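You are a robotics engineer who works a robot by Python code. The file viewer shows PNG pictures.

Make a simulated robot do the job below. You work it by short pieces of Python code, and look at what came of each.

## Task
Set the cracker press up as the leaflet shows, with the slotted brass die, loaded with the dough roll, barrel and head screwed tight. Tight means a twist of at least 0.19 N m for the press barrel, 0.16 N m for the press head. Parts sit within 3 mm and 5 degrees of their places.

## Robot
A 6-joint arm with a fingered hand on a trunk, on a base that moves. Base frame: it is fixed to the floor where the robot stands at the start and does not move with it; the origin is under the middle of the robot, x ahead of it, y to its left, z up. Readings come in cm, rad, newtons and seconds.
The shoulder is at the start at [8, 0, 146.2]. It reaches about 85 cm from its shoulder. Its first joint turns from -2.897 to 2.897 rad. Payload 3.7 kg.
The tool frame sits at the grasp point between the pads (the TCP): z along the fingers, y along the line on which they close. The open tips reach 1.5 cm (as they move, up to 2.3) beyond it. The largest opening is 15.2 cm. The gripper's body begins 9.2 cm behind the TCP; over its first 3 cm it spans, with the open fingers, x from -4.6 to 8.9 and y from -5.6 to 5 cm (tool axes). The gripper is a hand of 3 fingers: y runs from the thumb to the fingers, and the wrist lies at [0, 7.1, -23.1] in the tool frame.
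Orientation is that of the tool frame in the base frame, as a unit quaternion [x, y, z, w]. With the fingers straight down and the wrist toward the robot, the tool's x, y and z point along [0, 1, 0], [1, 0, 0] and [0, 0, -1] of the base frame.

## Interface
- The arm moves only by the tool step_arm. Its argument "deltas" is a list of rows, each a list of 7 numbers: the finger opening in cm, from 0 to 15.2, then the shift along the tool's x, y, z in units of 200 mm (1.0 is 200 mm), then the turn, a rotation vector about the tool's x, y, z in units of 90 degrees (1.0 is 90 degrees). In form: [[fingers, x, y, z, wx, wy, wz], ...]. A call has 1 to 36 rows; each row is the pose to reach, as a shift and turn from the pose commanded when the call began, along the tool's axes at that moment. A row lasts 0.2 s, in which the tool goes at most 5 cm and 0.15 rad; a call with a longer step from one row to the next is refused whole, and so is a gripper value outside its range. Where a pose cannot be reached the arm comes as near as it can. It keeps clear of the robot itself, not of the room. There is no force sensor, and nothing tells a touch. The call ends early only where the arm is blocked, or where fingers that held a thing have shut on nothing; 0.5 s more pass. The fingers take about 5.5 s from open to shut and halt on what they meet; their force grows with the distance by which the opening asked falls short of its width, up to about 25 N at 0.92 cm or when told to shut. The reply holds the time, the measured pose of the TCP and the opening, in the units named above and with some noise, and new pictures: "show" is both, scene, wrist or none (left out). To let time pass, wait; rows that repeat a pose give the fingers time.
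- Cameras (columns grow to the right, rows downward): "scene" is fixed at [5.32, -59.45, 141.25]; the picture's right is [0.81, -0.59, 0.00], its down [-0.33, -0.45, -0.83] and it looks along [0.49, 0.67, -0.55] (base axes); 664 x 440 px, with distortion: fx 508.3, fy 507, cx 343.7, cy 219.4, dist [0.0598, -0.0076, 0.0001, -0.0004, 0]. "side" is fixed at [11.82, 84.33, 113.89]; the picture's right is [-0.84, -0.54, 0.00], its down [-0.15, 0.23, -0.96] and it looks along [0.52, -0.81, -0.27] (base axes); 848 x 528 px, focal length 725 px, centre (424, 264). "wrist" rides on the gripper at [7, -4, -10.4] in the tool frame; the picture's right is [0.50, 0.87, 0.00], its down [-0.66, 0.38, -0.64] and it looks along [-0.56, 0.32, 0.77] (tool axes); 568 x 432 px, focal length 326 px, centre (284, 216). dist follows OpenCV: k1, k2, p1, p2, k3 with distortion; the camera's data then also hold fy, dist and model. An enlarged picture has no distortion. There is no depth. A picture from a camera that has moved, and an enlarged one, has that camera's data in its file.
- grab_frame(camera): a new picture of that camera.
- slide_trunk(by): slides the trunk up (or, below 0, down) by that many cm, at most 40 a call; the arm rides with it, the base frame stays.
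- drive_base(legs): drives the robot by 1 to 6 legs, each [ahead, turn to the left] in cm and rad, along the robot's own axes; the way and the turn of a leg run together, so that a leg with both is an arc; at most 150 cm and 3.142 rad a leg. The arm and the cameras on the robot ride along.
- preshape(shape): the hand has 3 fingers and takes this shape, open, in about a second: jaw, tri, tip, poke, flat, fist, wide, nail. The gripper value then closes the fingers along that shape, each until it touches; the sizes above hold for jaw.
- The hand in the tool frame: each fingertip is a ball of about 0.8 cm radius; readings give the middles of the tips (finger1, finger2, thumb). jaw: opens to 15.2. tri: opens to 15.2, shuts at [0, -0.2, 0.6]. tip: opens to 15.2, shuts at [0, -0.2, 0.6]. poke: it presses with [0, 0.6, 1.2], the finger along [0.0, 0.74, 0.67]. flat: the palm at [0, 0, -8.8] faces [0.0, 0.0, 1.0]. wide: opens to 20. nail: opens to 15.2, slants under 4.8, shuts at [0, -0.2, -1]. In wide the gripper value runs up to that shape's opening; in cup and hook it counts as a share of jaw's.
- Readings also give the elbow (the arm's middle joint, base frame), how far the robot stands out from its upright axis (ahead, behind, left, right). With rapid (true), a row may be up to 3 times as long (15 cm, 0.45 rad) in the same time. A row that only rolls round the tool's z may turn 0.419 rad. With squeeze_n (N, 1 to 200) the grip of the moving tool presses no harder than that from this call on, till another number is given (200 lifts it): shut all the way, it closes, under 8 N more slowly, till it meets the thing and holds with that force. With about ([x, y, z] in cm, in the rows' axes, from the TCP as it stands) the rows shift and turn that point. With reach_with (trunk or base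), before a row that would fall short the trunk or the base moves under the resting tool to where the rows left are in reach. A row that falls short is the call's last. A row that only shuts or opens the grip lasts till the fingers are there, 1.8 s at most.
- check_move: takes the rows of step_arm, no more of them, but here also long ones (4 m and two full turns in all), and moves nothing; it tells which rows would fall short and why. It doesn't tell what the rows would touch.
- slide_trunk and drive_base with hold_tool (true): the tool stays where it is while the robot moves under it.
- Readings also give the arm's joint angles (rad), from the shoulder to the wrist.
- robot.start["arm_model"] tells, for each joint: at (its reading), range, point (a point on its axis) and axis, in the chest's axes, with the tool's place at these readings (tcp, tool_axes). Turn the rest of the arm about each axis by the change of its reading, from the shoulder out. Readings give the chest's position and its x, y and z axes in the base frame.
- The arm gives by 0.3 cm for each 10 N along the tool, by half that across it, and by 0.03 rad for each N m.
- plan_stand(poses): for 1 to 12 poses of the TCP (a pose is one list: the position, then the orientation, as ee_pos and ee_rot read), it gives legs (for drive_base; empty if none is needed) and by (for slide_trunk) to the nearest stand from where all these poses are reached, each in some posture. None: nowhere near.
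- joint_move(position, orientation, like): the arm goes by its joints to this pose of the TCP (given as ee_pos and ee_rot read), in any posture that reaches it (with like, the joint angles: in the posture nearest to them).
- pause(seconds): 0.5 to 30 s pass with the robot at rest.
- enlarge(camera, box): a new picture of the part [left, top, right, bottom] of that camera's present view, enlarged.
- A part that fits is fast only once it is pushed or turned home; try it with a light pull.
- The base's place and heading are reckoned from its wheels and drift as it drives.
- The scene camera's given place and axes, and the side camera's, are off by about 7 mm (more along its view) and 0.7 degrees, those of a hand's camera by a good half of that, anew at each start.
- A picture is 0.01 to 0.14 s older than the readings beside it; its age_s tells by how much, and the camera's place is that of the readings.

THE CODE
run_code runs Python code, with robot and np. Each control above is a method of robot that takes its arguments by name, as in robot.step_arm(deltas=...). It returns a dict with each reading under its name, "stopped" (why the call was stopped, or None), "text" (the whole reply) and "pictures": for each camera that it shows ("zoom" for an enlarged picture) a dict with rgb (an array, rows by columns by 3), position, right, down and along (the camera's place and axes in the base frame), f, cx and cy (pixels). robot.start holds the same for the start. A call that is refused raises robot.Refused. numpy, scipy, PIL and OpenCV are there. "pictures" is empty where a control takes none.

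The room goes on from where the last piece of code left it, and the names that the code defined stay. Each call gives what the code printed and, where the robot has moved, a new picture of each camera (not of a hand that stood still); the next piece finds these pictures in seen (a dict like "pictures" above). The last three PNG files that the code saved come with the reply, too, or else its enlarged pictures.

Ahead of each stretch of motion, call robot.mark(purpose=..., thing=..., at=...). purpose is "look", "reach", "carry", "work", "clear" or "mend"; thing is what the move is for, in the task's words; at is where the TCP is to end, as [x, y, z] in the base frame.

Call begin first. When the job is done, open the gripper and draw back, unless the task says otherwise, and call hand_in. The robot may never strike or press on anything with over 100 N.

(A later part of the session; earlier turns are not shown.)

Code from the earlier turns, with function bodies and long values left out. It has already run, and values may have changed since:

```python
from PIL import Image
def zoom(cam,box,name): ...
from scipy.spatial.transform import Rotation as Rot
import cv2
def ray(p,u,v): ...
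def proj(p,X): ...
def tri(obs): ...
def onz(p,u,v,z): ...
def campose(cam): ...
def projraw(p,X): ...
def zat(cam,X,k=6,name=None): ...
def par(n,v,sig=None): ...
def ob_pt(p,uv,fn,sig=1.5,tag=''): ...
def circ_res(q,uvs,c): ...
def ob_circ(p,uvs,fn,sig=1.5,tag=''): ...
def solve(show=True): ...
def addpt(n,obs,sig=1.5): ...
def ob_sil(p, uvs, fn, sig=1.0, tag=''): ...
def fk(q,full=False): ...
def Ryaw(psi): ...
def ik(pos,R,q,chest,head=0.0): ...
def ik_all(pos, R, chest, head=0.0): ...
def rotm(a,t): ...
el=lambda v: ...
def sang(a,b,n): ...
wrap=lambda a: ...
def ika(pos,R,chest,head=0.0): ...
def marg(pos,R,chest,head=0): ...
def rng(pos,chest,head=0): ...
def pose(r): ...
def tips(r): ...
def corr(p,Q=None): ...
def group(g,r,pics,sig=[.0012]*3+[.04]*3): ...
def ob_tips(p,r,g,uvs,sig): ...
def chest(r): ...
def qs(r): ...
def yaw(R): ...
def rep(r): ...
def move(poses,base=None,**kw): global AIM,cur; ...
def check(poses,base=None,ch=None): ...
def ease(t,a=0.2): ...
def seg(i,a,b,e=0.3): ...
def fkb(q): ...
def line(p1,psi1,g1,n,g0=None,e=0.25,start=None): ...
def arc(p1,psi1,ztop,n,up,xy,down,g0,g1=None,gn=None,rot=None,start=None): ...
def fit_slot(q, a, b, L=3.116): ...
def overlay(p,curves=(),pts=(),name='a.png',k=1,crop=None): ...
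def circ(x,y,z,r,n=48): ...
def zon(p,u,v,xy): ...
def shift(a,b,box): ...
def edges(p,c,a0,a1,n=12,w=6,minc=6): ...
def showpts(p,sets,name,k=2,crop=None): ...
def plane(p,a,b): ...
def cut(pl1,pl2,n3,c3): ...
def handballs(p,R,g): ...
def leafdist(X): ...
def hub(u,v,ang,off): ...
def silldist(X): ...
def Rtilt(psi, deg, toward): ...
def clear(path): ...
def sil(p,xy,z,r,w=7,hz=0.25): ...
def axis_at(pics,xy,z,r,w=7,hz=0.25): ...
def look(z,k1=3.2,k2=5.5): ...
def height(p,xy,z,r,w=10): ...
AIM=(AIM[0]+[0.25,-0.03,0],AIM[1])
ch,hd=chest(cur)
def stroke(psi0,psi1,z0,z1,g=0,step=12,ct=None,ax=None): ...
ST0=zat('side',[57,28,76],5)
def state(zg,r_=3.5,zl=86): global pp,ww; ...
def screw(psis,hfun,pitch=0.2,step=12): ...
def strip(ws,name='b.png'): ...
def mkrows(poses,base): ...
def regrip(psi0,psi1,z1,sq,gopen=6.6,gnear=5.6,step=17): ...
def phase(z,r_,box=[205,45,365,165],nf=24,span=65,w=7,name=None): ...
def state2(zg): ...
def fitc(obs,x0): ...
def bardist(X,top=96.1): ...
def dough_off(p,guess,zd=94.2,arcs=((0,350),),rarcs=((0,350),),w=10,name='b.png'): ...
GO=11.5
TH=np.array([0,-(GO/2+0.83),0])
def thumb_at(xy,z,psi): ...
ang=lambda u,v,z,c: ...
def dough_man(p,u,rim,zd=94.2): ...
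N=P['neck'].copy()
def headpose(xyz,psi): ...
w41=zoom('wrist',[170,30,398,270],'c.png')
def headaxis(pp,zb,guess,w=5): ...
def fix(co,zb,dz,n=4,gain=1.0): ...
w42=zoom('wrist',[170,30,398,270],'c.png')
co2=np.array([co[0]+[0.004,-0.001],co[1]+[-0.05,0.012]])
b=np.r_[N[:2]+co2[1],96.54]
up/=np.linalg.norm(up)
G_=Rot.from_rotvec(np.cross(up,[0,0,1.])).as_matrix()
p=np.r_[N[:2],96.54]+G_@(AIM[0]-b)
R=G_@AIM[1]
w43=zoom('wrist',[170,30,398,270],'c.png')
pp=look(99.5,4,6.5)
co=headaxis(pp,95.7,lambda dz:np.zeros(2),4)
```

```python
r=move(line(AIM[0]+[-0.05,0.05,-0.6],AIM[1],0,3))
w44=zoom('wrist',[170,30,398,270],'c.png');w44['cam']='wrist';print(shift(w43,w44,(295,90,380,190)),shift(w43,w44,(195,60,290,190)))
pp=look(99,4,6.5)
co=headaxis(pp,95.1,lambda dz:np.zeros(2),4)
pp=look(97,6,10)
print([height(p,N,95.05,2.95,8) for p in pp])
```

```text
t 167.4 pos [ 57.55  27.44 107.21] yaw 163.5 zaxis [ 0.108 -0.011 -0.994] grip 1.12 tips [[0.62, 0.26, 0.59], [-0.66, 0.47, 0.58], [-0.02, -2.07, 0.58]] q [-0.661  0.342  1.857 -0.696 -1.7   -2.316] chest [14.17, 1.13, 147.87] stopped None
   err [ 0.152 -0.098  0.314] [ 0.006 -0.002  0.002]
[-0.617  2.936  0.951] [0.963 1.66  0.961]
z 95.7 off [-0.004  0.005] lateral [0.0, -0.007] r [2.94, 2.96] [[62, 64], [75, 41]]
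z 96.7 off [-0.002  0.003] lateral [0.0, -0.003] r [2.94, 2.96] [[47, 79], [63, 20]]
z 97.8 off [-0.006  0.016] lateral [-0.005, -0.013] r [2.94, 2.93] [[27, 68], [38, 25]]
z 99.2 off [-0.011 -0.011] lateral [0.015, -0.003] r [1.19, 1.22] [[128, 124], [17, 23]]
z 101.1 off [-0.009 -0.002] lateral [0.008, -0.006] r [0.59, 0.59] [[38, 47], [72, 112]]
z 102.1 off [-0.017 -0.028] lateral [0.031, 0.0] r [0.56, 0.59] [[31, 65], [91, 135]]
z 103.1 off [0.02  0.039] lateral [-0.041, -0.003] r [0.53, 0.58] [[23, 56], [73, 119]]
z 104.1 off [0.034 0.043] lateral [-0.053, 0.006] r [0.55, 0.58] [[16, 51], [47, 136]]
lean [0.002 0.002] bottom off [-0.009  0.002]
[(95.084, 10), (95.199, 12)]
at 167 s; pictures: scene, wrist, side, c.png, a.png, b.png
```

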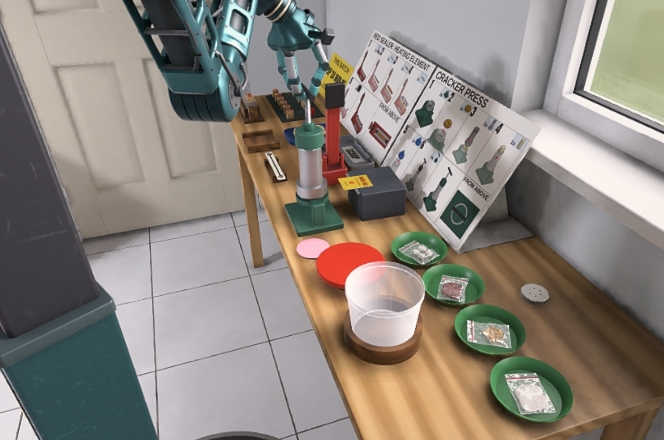

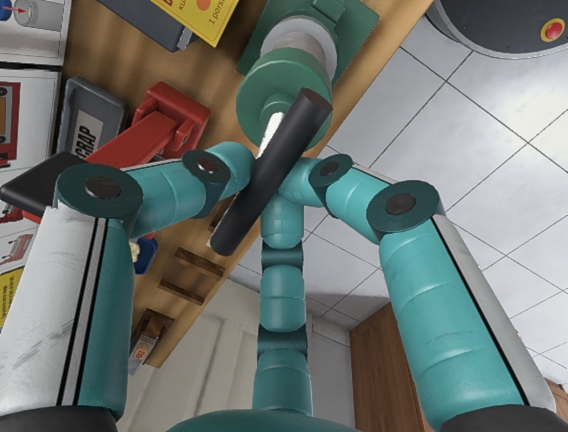

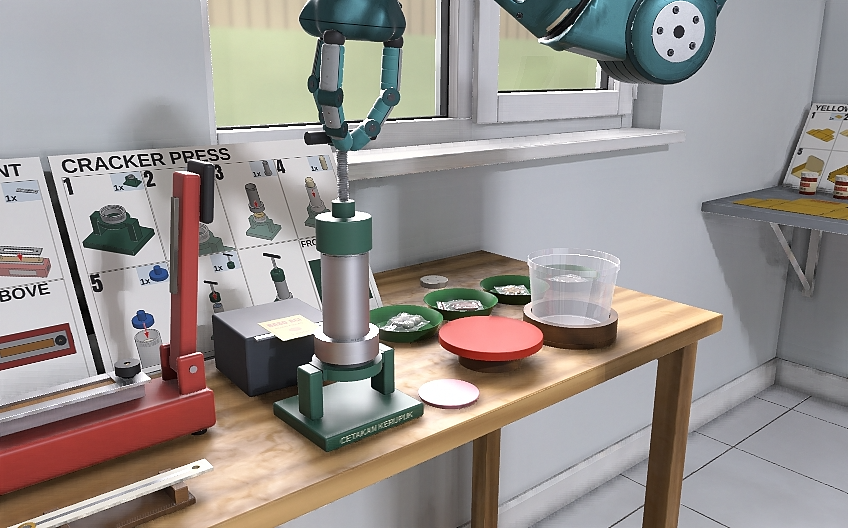

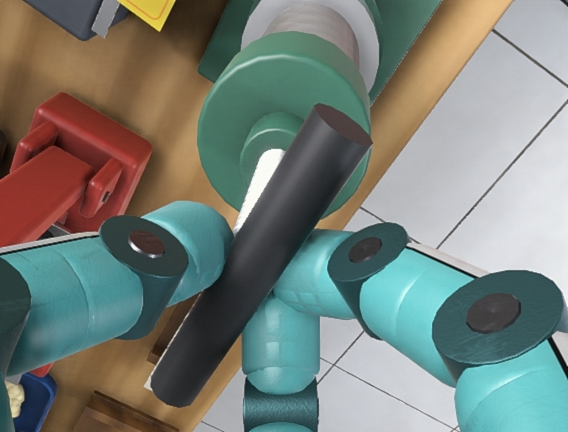

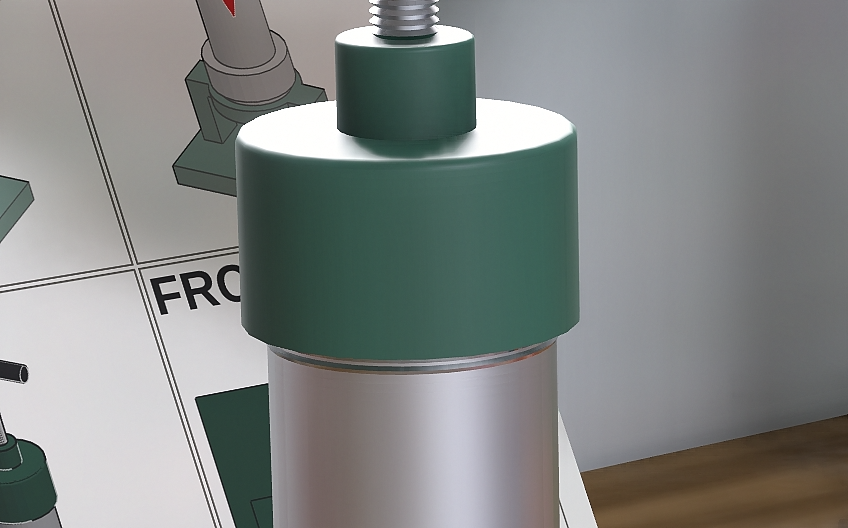

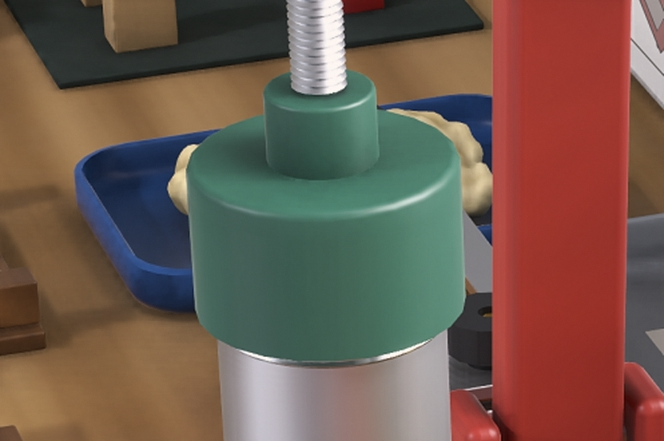

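```python
HREF=pp[0]
def turn(deg,dz,n,start=None):
    p0,R0_=start or AIM;c=np.r_[N[:2],0];out=[]
    for i in range(1,n+1):
        s=seg(i,0,n,0.2);G_=rotm([0,0,1],np.radians(deg*s));out.append((c+G_@(p0-c)+[0,0,dz*s],G_@R0_,0))
    return out
def hstate():
    global pp
    pp=look(97,6,10);st=zat('side',[57,28,76],5)
    sh=shift(HREF,pp[0],(225,15,590,175));ss=shift(ST0,st,(400,240,720,380))
    print('head shift px',sh,'sank %.3f cm'%(sh[1]/56.8),'stand',ss);return sh[1]/56.8,ss
for d in (20,25,30,35,40): print(d,marg(*turn(-d,0,2)[-1][:2],ch,hd))
dg=max(d for d in (15,20,25,30,35,40) if marg(*turn(-d,0.2,2)[-1][:2],ch,hd)>0.04)
robot.mark(purpose='work',thing='press head',at=[N[0],N[1],107])
r=move(turn(-dg,0.12,6))
hstate()
w45=zoom('wrist',[170,30,398,270],'c.png');w45['cam']='wrist';print(shift(w44,w45,(295,90,380,190)))
```

```text
20 0.12946288824947683
25 0.08375943923989482
30 0.03785022822814632
35 -0.00803966502719966
40 -0.053688250199022125
t 168.8 pos [ 57.82  27.79 107.09] yaw 138.4 zaxis [ 0.091 -0.062 -0.994] grip 1.12 tips [[0.62, 0.26, 0.59], [-0.66, 0.47, 0.58], [-0.02, -2.07, 0.58]] q [-0.691  0.459  1.656 -0.88  -1.923 -1.976] chest [14.13, 1.16, 147.86] stopped None
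   err [ 0.168 -0.126  0.074] [-0.001 -0.002 -0.   ]
head shift px [0.012 0.496 0.98 ] sank 0.009 cm stand [ 0.1   -0.022  0.996]
[-4.493 -3.623  0.692]
at 169 s; pictures: scene, wrist, side, a.png, b.png, c.png
```

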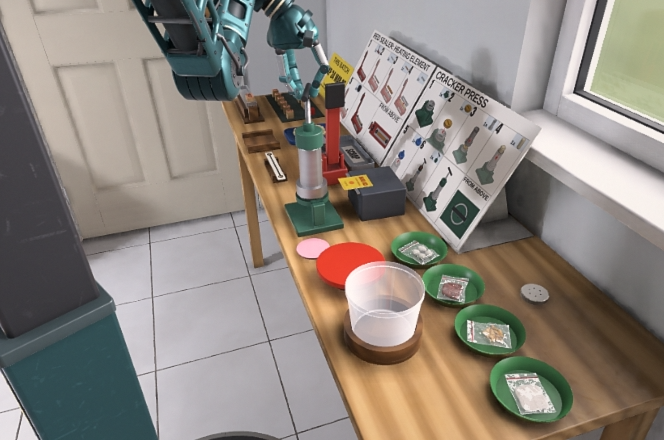

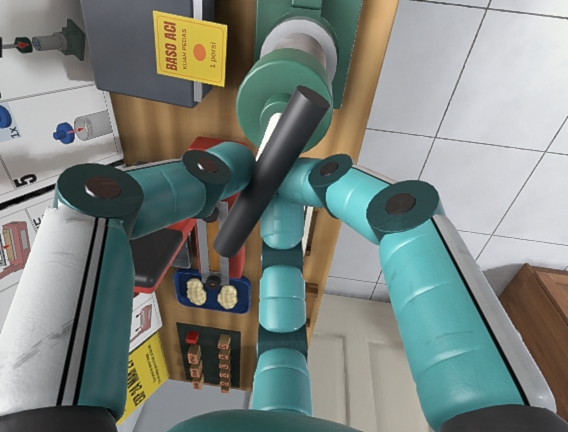

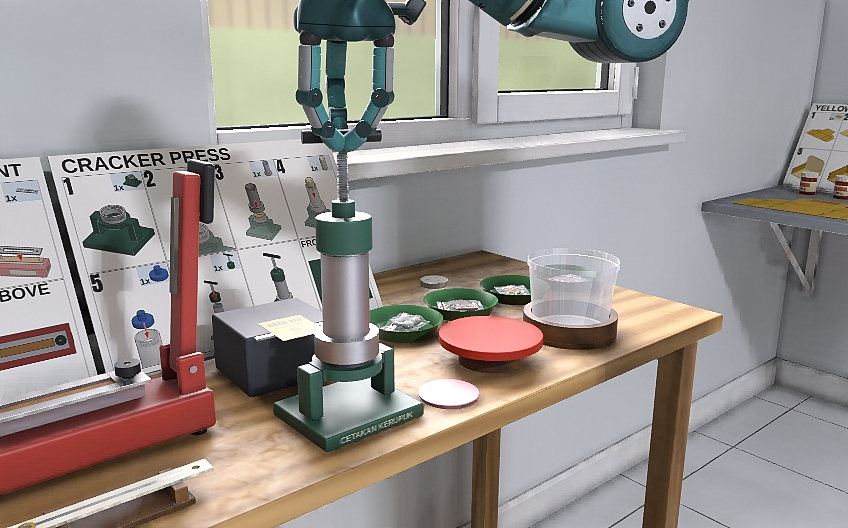

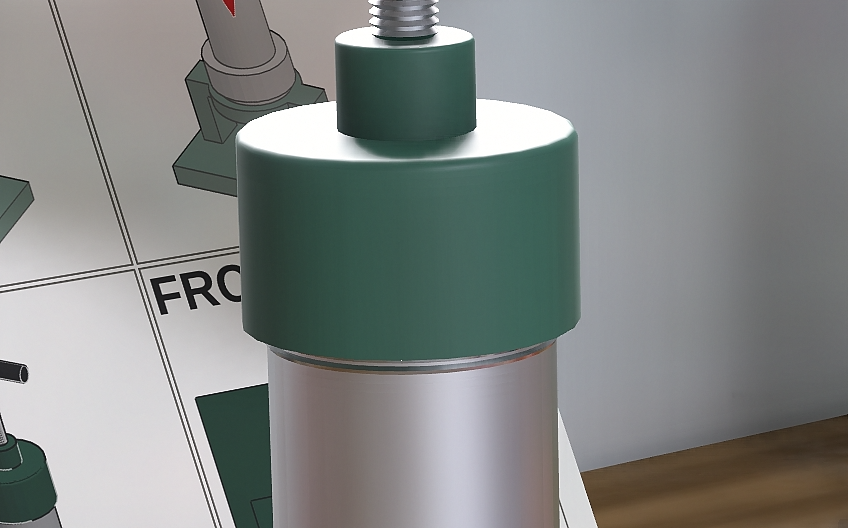

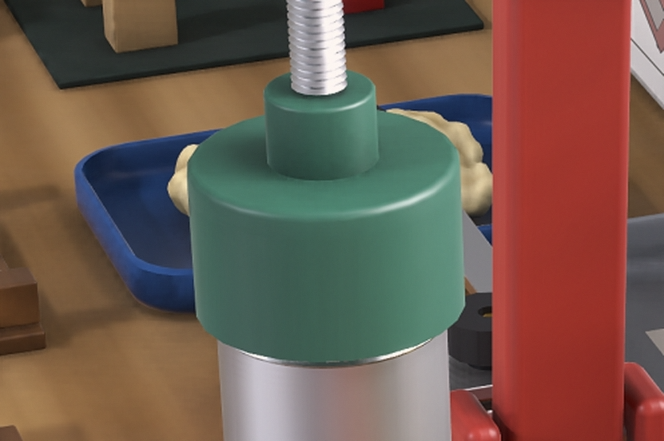

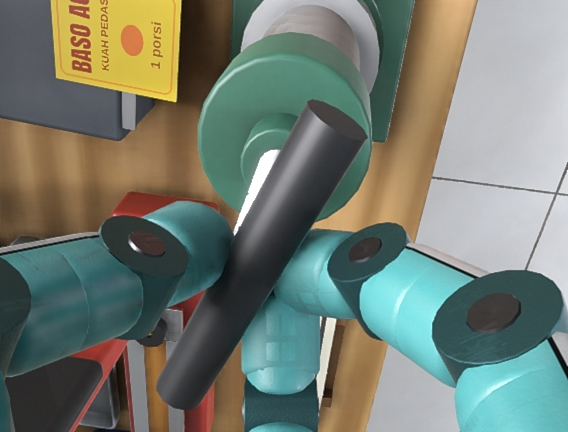

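```python
RC=3.4;PS=160
def crankpose(a,z): return thumb_at(N[:2]-[0.08,-0.08]+RC*np.array([np.cos(np.radians(a)),np.sin(np.radians(a))]),z,PS)
print([round(float(marg(*crankpose(a,106.9)[:2],ch,hd)),2) for a in range(0,360,30)])
p0,R0_=AIM;pe,Re,_=crankpose(285,106.9);rv=Rot.from_matrix(Re@R0_.T).as_rotvec()
path=[(p0,R0_,3.6),(p0,R0_,4.6)]
th0=p0+R0_@np.array([0,-3.1,0]);th1=pe+Re@TH
for i in range(1,14):
    s=seg(i,0,13,0.15);g=4.6+(GO-4.6)*min(1,i/12);R=Rot.from_rotvec(rv*seg(i,3,13)).as_matrix()@R0_
    th=th0+(th1-th0)*seg(i,2,13)+np.array([np.cos(np.radians(318)),np.sin(np.radians(318)),0])*0.9*np.sin(np.pi*s)
    path.append((th-R@np.array([0,-(3.1+(-TH[1]-3.1)*s),0]),R,g))
u=np.array([np.cos(np.radians(51)),np.sin(np.radians(51))])
for p,R,g in path:
    ds_=[]
    for a in (30,150,270):
        X=(p+R@np.array([np.cos(np.radians(a)),np.sin(np.radians(a)),0])*(g/2+0.8))[:2]-N[:2];ds_.append(np.linalg.norm(X-u*np.clip(X@u,-4,4))-1.6)
    print(p,round(g,1),np.array(ds_))
check(path)
```

```text
[0.19, 0.18, 0.16, 0.13, 0.1, 0.07, 0.06, 0.07, 0.09, 0.12, 0.15, 0.18]
[ 57.652  27.916 107.016] 3.6 [ 0.831  0.636 -0.06 ]
[ 57.652  27.916 107.016] 4.6 [1.098 0.866 0.437]
[ 57.641  27.925 107.007] 5.2 [1.266 1.013 0.708]
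[ 57.604  27.955 106.981] 5.8 [1.467 1.192 0.946]
[ 57.526  27.971 106.938] 6.3 [1.691 1.394 1.161]
[ 57.364  27.91  106.888] 6.9 [1.901 1.648 1.361]
[ 57.074  27.747 106.843] 7.5 [2.083 2.013 1.531]
[ 56.652  27.491 106.814] 8.1 [2.353 2.509 1.652]
[ 56.139  27.215 106.805] 8.6 [2.798 3.117 1.702]
[ 55.567  26.95  106.806] 9.2 [3.407 3.794 1.681]
[ 54.942  26.692 106.818] 9.8 [4.135 4.531 1.595]
[ 54.278  26.436 106.841] 10.4 [4.94  5.312 1.453]
[ 53.631  26.277 106.87 ] 10.9 [5.747 6.112 1.254]
[ 53.153  26.221 106.892] 11.5 [6.412 6.777 1.14 ]
[ 52.993  26.2   106.9  ] 11.5 [6.547 6.927 1.01 ]
15 rows; max step 0.71 cm 0.056 rad margins [0.09 0.09 0.09 0.09 0.08 0.09 0.09 0.1  0.12 0.13 0.14 0.14 0.14 0.14
 0.14]
every row is in reach
fingertips at the last pose, as now bent (base frame): [[52.5, 25.7, 106.3], [52.8, 27.0, 106.3], [55.0, 25.5, 106.3]]
at 169 s; pictures: scene, wrist, side
```

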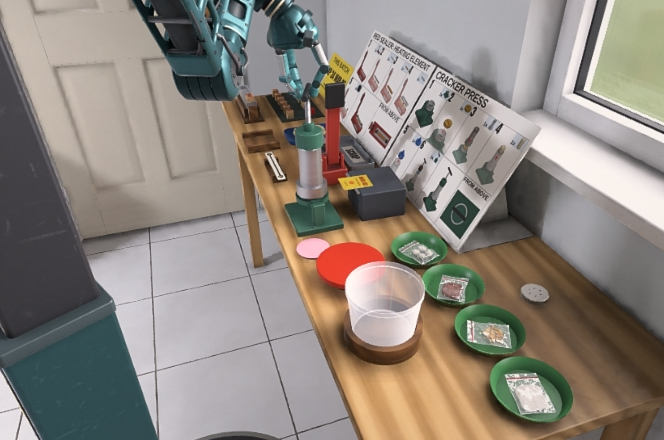

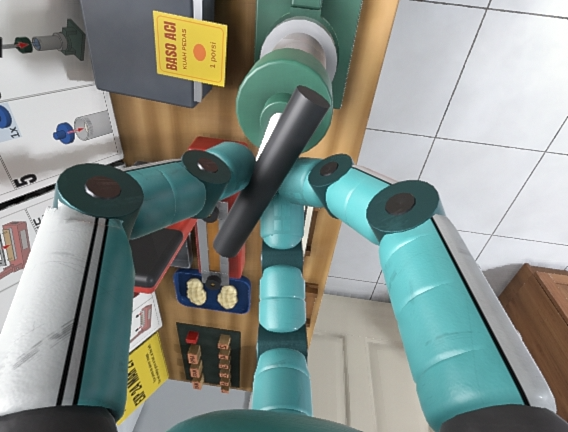

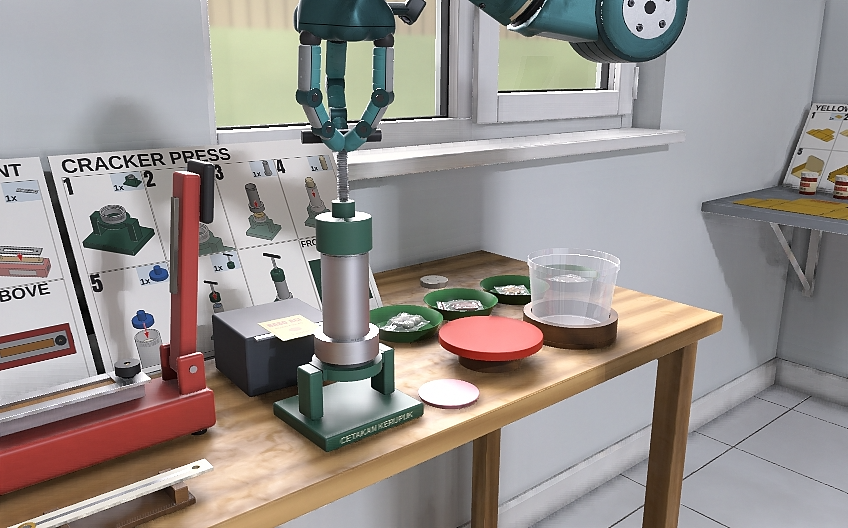

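```python
def crank(a0,a1,z0,step=15):
    n=max(2,int(np.ceil(abs(a1-a0)/step/0.85)))
    return [crankpose(a0+(a1-a0)*seg(i,0,n,0.15),z0+0.2/360*(a1-a0)*seg(i,0,n,0.15)) for i in range(1,n+1)]
def barangle(guess,zb,rng_=25,show=None):
    pics=[zat('side',[59.08,26.4,zb-0.9],5),zat('scene',[59.08,26.4,zb-1.0],7)]
    pw=robot.grab_frame(camera='wrist')['pictures']['wrist'];pw['cam']='wrist';pics.append(pw)
    sc=[];A=np.arange(guess-rng_,guess+rng_,0.5);maps=[]
    for p in pics[:2]:
        im=p['rgb'].astype(float);mx=im.max(2);mn=im.min(2)
        teal=(im[...,1]-im[...,0]>14)&(im[...,2]-im[...,0]>14)
        bar=(mx<95)&(mx-mn<14)
        maps.append(np.where(teal,0,np.where(bar,1.,-1.)))
    def hull(p,a):
        u=np.array([np.cos(np.radians(a)),np.sin(np.radians(a)),0]);v=np.array([-u[1],u[0],0]);t=np.linspace(0,2*np.pi,16)
        X=np.vstack([np.r_[N[:2],zb]+s*4.02*u+0.64*(np.outer(np.cos(t),v)+np.outer(np.sin(t),[0,0,1])) for s in (-1,1)])
        return cv2.convexHull(proj(corr(p),X).astype(np.float32))[:,0]
    for a in A:
        s=0
        for p,m in zip(pics,maps):
            k=np.zeros(m.shape,np.uint8);cv2.fillConvexPoly(k,(hull(p,a)*8).astype(np.int32),1,shift=3);s+=(m*k).sum()
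        sc.append(s)
    a=A[int(np.argmax(sc))]
    if show:
        ims=[]
        for p in pics:
            im=p['rgb'].copy();cv2.polylines(im,[hull(p,a).astype(np.int32)],True,(255,0,0),1);ims.append(cv2.resize(im,(int(im.shape[1]*360/im.shape[0]),360)))
        Image.fromarray(np.hstack(ims)).save(show)
    return a
robot.mark(purpose='work',thing='press head',at=list(crankpose(215,106.86)[0]))
r=move(path+crank(285,215,106.9))
hstate();print('bar',barangle(187,106.75,show='c.png'))
```

```text
t 175.1 pos [ 49.32  27.59 106.77] yaw 159.9 zaxis [ 0.     0.003 -1.   ] grip 11.49 tips [[5.75, 3.31, 0.59], [-5.67, 3.38, 0.59], [0.01, -6.56, 0.66]] q [-0.778  0.262  2.012 -0.716 -1.932 -2.244] chest [14.21, 1.18, 147.86] stopped None
   err [-0.008  0.056 -0.091] [ 0.003 -0.    -0.002]
head shift px [-0.073  1.86   0.967] sank 0.033 cm stand [ 0.104 -0.02   0.996]
bar 193.5
at 175 s; pictures: scene, wrist, side, a.png, b.png, c.png
```

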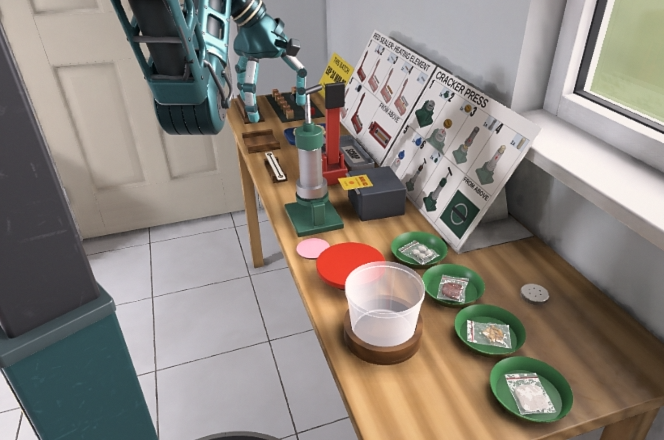

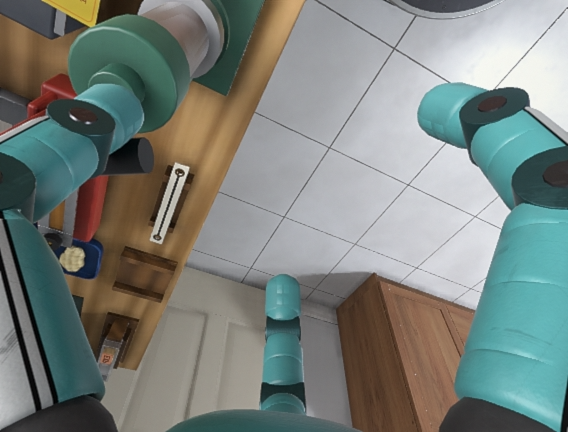

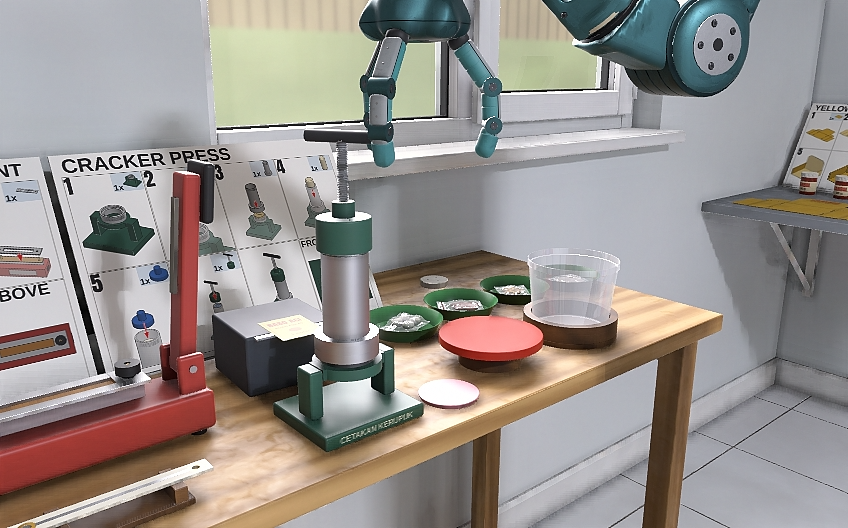

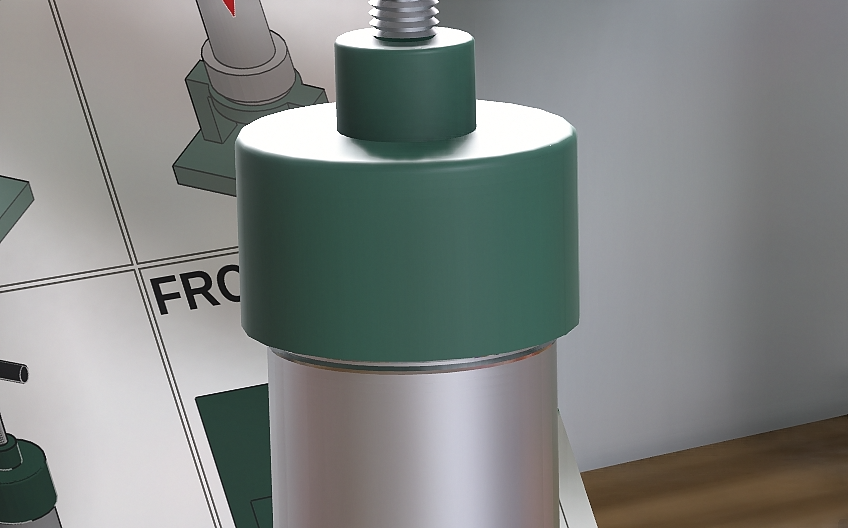

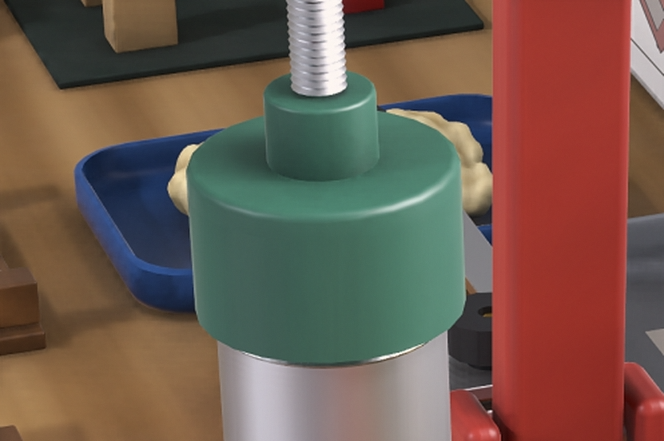

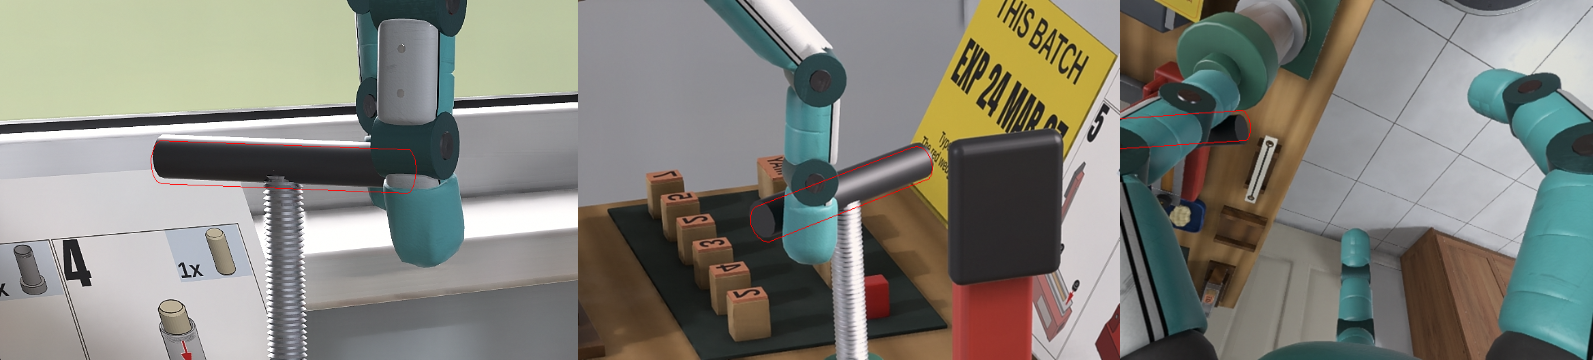

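```python
HREFC=pp[1];CA=215
def wind(alist,step=15):
    global CA
    for a in alist:
        r=move(crank(CA,a,AIM[0][2],step));CA=a
        tot=278.5-a
        sk,ss=hstate();s1_=shift(HREF,pp[0],(225,15,590,175));s2_=shift(HREFC,pp[1],(180,60,470,230))
        b=barangle(a-25,106.91-sk,show='c.png')
        print('total',tot,'by height %.0f'%(sk*1800),'lateral px',round(s1_[0],2),round(s2_[0],2),'bar lead',a-b)
        if r['stopped'] or max(abs(s1_[0]),abs(s2_[0]))>1.0 or np.abs(ss[:2]).max()>1 or sk*1800<tot-22: print('halt');break
wind([108,18,-72])
```

```text
t 177.3 pos [ 51.08  32.83 106.92] yaw 159.9 zaxis [ 0.     0.003 -1.   ] grip 11.46 tips [[5.75, 3.31, 0.59], [-5.67, 3.38, 0.59], [0.01, -6.56, 0.66]] q [-0.822  0.396  1.794 -0.712 -1.892 -2.157] chest [14.14, 1.18, 147.86] stopped None
   err [0.017 0.112 0.118] [ 0.003 -0.    -0.002]
head shift px [-0.06   5.187  0.975] sank 0.091 cm stand [ 0.091 -0.024  0.996]
total 170.5 by height 164 lateral px -0.06 0.64 bar lead 24.0
t 179.4 pos [ 55.25  30.65 106.84] yaw 160.0 zaxis [-0.001  0.004 -1.   ] grip 11.52 tips [[5.75, 3.31, 0.59], [-5.67, 3.38, 0.59], [0.01, -6.56, 0.66]] q [-0.705  0.419  1.756 -0.663 -1.815 -2.225] chest [14.14, 1.21, 147.86] stopped None
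   err [-0.097  0.115  0.088] [ 0.004  0.001 -0.001]
head shift px [0.033 8.043 0.977] sank 0.142 cm stand [ 0.082 -0.027  0.996]
total 260.5 by height 255 lateral px 0.03 0.97 bar lead 23.5
t 181.6 pos [ 53.22  26.27 106.73] yaw 160.0 zaxis [-0.002  0.003 -1.   ] grip 11.53 tips [[5.75, 3.31, 0.59], [-5.67, 3.38, 0.59], [-0.01, -6.63, 0.83]] q [-0.668  0.298  1.95  -0.661 -1.857 -2.297] chest [14.19, 1.2, 147.86] stopped None
   err [0.056 0.019 0.028] [ 0.003  0.002 -0.001]
head shift px [ 0.14  10.987  0.976] sank 0.193 cm stand [ 0.091 -0.024  0.996]
total 350.5 by height 348 lateral px 0.14 0.43 bar lead 22.0
at 182 s; pictures: scene, wrist, side, a.png, b.png, c.png
```

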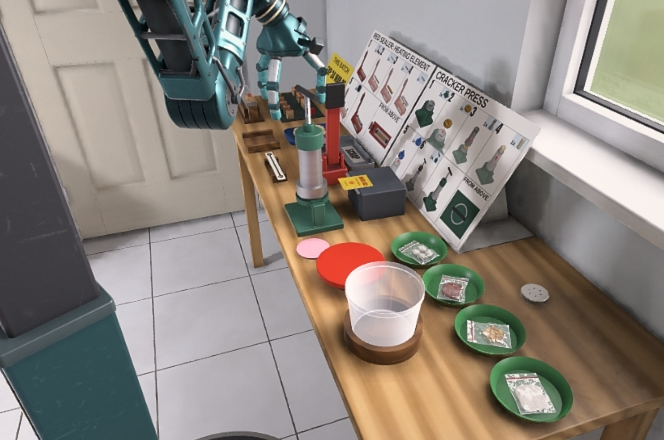

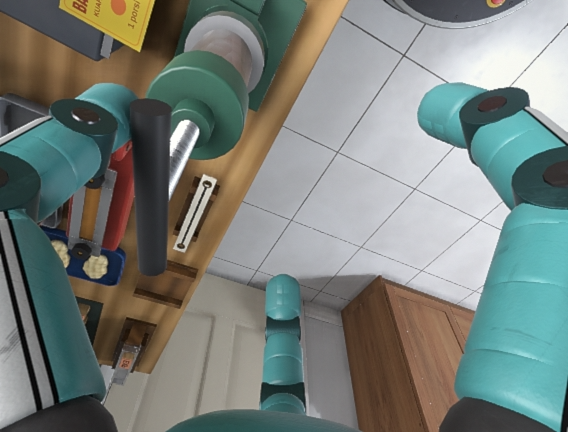

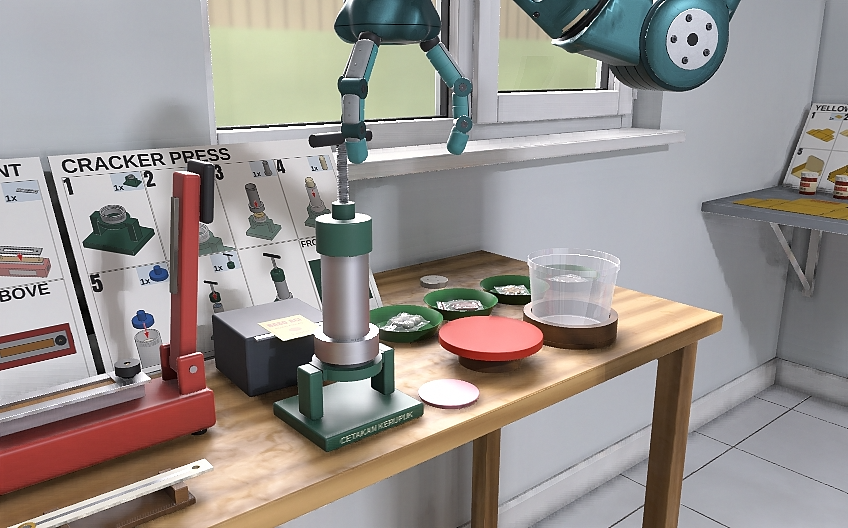

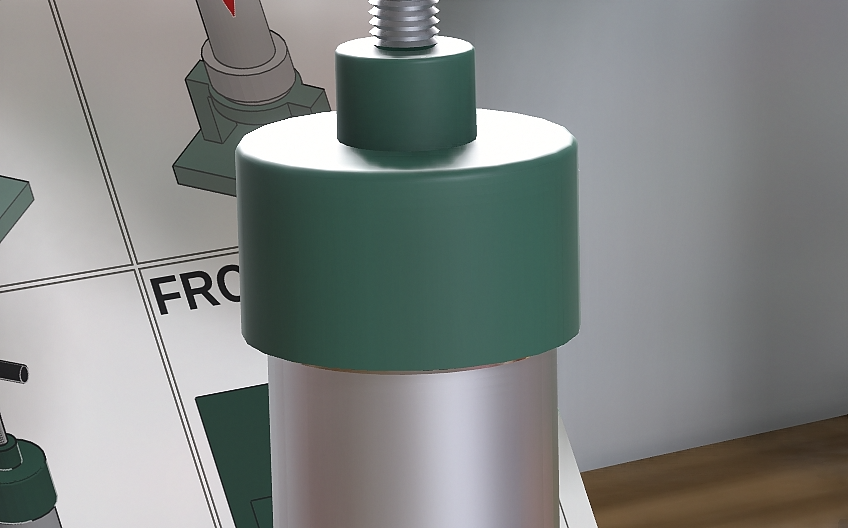

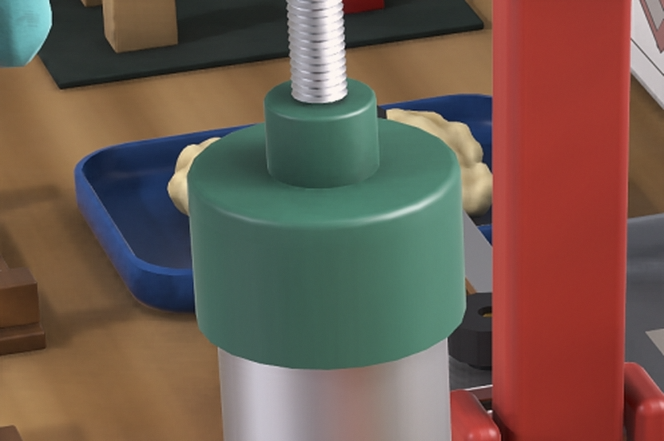

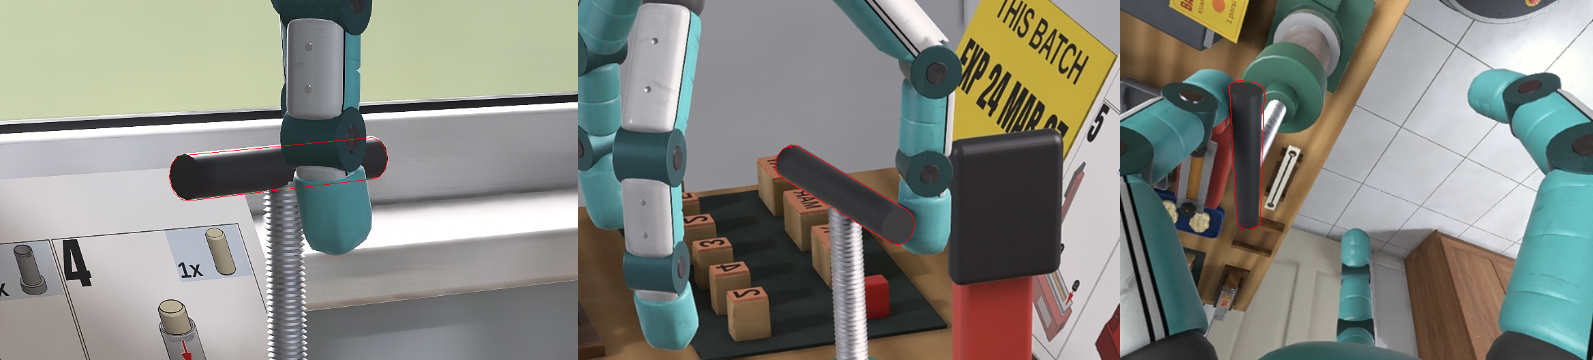

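```python
wind([-88],step=8)
```

```text
t 182.7 pos [ 52.34  26.25 106.69] yaw 160.0 zaxis [-0.001  0.004 -1.   ] grip 11.5 tips [[5.75, 3.31, 0.59], [-5.67, 3.38, 0.59], [0.0, -6.55, 0.61]] q [-0.686  0.279  1.977 -0.67  -1.873 -2.292] chest [14.19, 1.18, 147.86] stopped None
   err [ 0.108  0.164 -0.003] [ 0.004  0.001 -0.001]
head shift px [ 0.31  11.486  0.965] sank 0.202 cm stand [ 0.098 -0.02   0.996]
total 366.5 by height 364 lateral px 0.31 0.38 bar lead 22.5
at 183 s; pictures: scene, wrist, side, a.png, b.png, c.png
```

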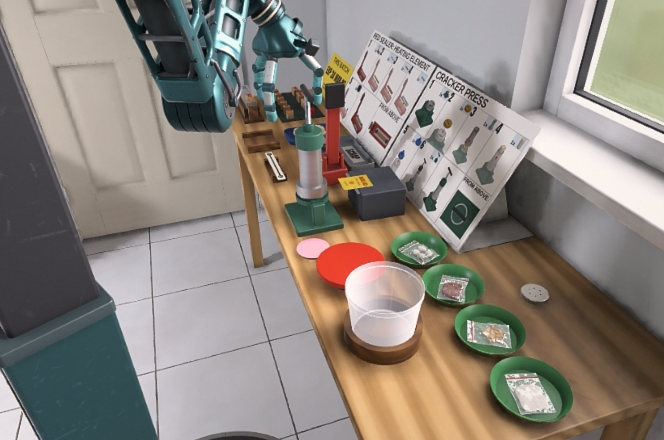

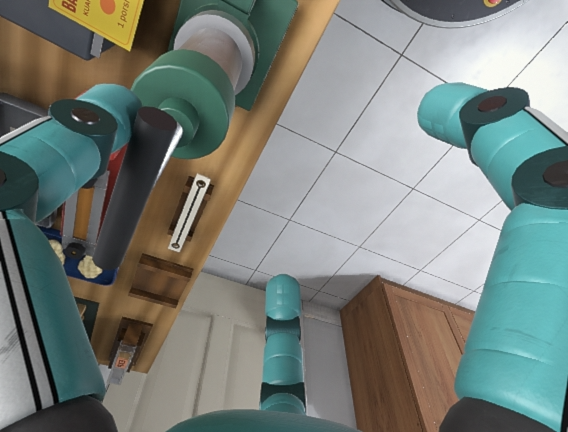

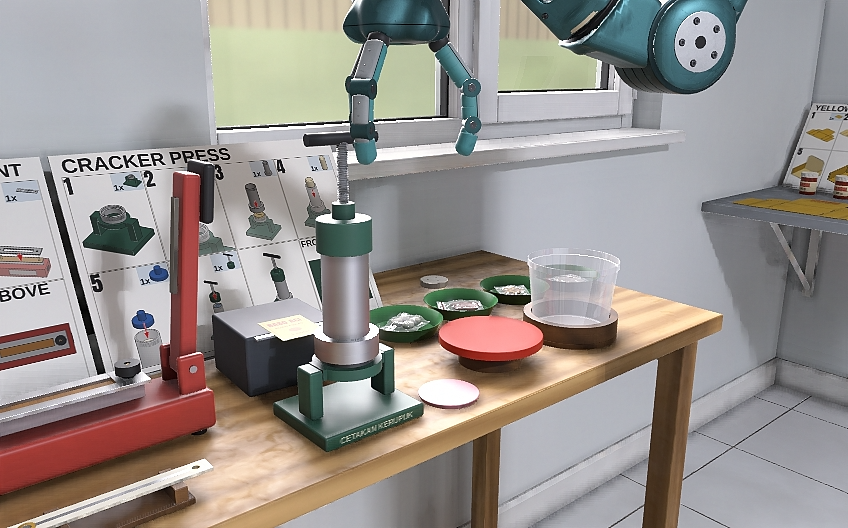

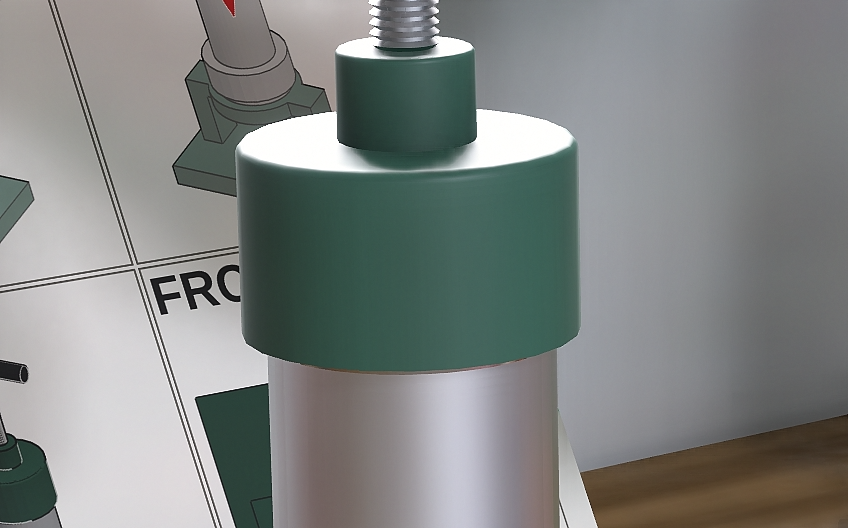

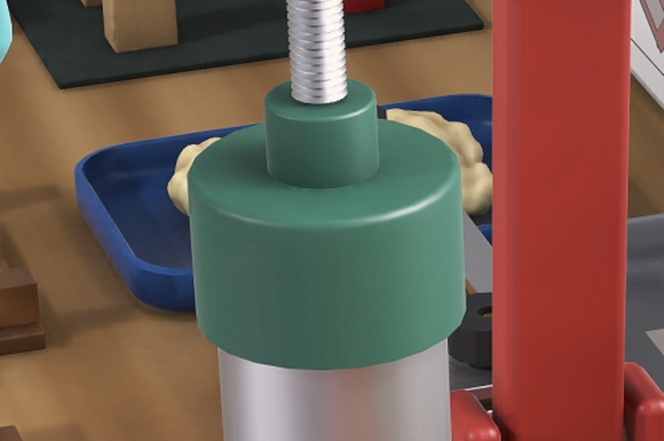

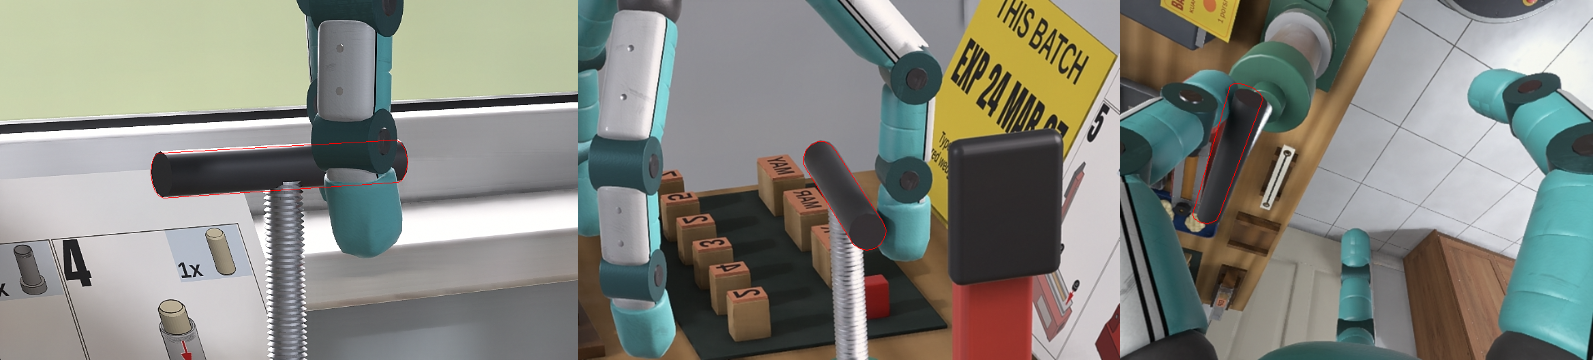

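```python
def wind(alist,step=15):
    global CA,BA,SK
    for a in alist:
        r=move(crank(CA,a,AIM[0][2],step));CA=a
        SK,ss=hstate();s1_=shift(HREF,pp[0],(225,15,590,175));s2_=shift(HREFC,pp[1],(180,60,470,230))
        BA=barangle(a-23,106.91-SK,show='c.png')
        print('total',253.5-BA,'by height %.0f'%(SK*1800),'lateral px',round(s1_[0],2),round(s2_[0],2),'bar lead',a-BA)
        if r['stopped'] or max(abs(s1_[0]),abs(s2_[0]-0.5))>0.9 or np.abs(ss[:2]).max()>1 or a-BA<20: print('halt');break
wind([-168,-214,-256])
```

```text
t 184.4 pos [ 48.79  28.74 106.58] yaw 159.8 zaxis [-0.001  0.002 -1.   ] grip 11.5 tips [[5.75, 3.31, 0.59], [-5.67, 3.38, 0.59], [-0.06, -6.54, 0.58]] q [-0.812  0.276  1.979 -0.724 -1.936 -2.211] chest [14.17, 1.16, 147.86] stopped None
   err [ 0.002 -0.038 -0.068] [ 0.002  0.001 -0.004]
head shift px [ 0.084 14.037  0.964] sank 0.247 cm stand [ 0.101 -0.018  0.996]
total 444.0 by height 445 lateral px 0.08 0.34 bar lead 22.5
t 185.6 pos [ 49.21  31.45 106.49] yaw 159.6 zaxis [ 0.  0. -1.] grip 11.45 tips [[5.75, 3.31, 0.59], [-5.67, 3.38, 0.59], [-0.06, -6.54, 0.58]] q [-0.84   0.339  1.878 -0.728 -1.923 -2.164] chest [14.15, 1.15, 147.86] stopped None
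   err [-0.085  0.064 -0.133] [ 0.     0.    -0.006]
head shift px [ 0.031 15.53   0.965] sank 0.273 cm stand [ 0.095 -0.019  0.996]
total 491.0 by height 492 lateral px 0.03 0.35 bar lead 23.5
t 186.8 pos [ 51.24  32.8  106.62] yaw 159.8 zaxis [-0.002  0.003 -1.   ] grip 11.48 tips [[5.75, 3.31, 0.59], [-5.67, 3.38, 0.59], [-0.06, -6.54, 0.58]] q [-0.819  0.394  1.785 -0.709 -1.883 -2.154] chest [14.14, 1.18, 147.86] stopped None
   err [-0.051  0.017  0.021] [ 0.003  0.002 -0.004]
head shift px [ 0.059 16.841  0.968] sank 0.296 cm stand [ 0.087 -0.022  0.996]
total 532.5 by height 534 lateral px 0.06 0.59 bar lead 23.0
at 187 s; pictures: scene, wrist, side, a.png, b.png, c.png
```

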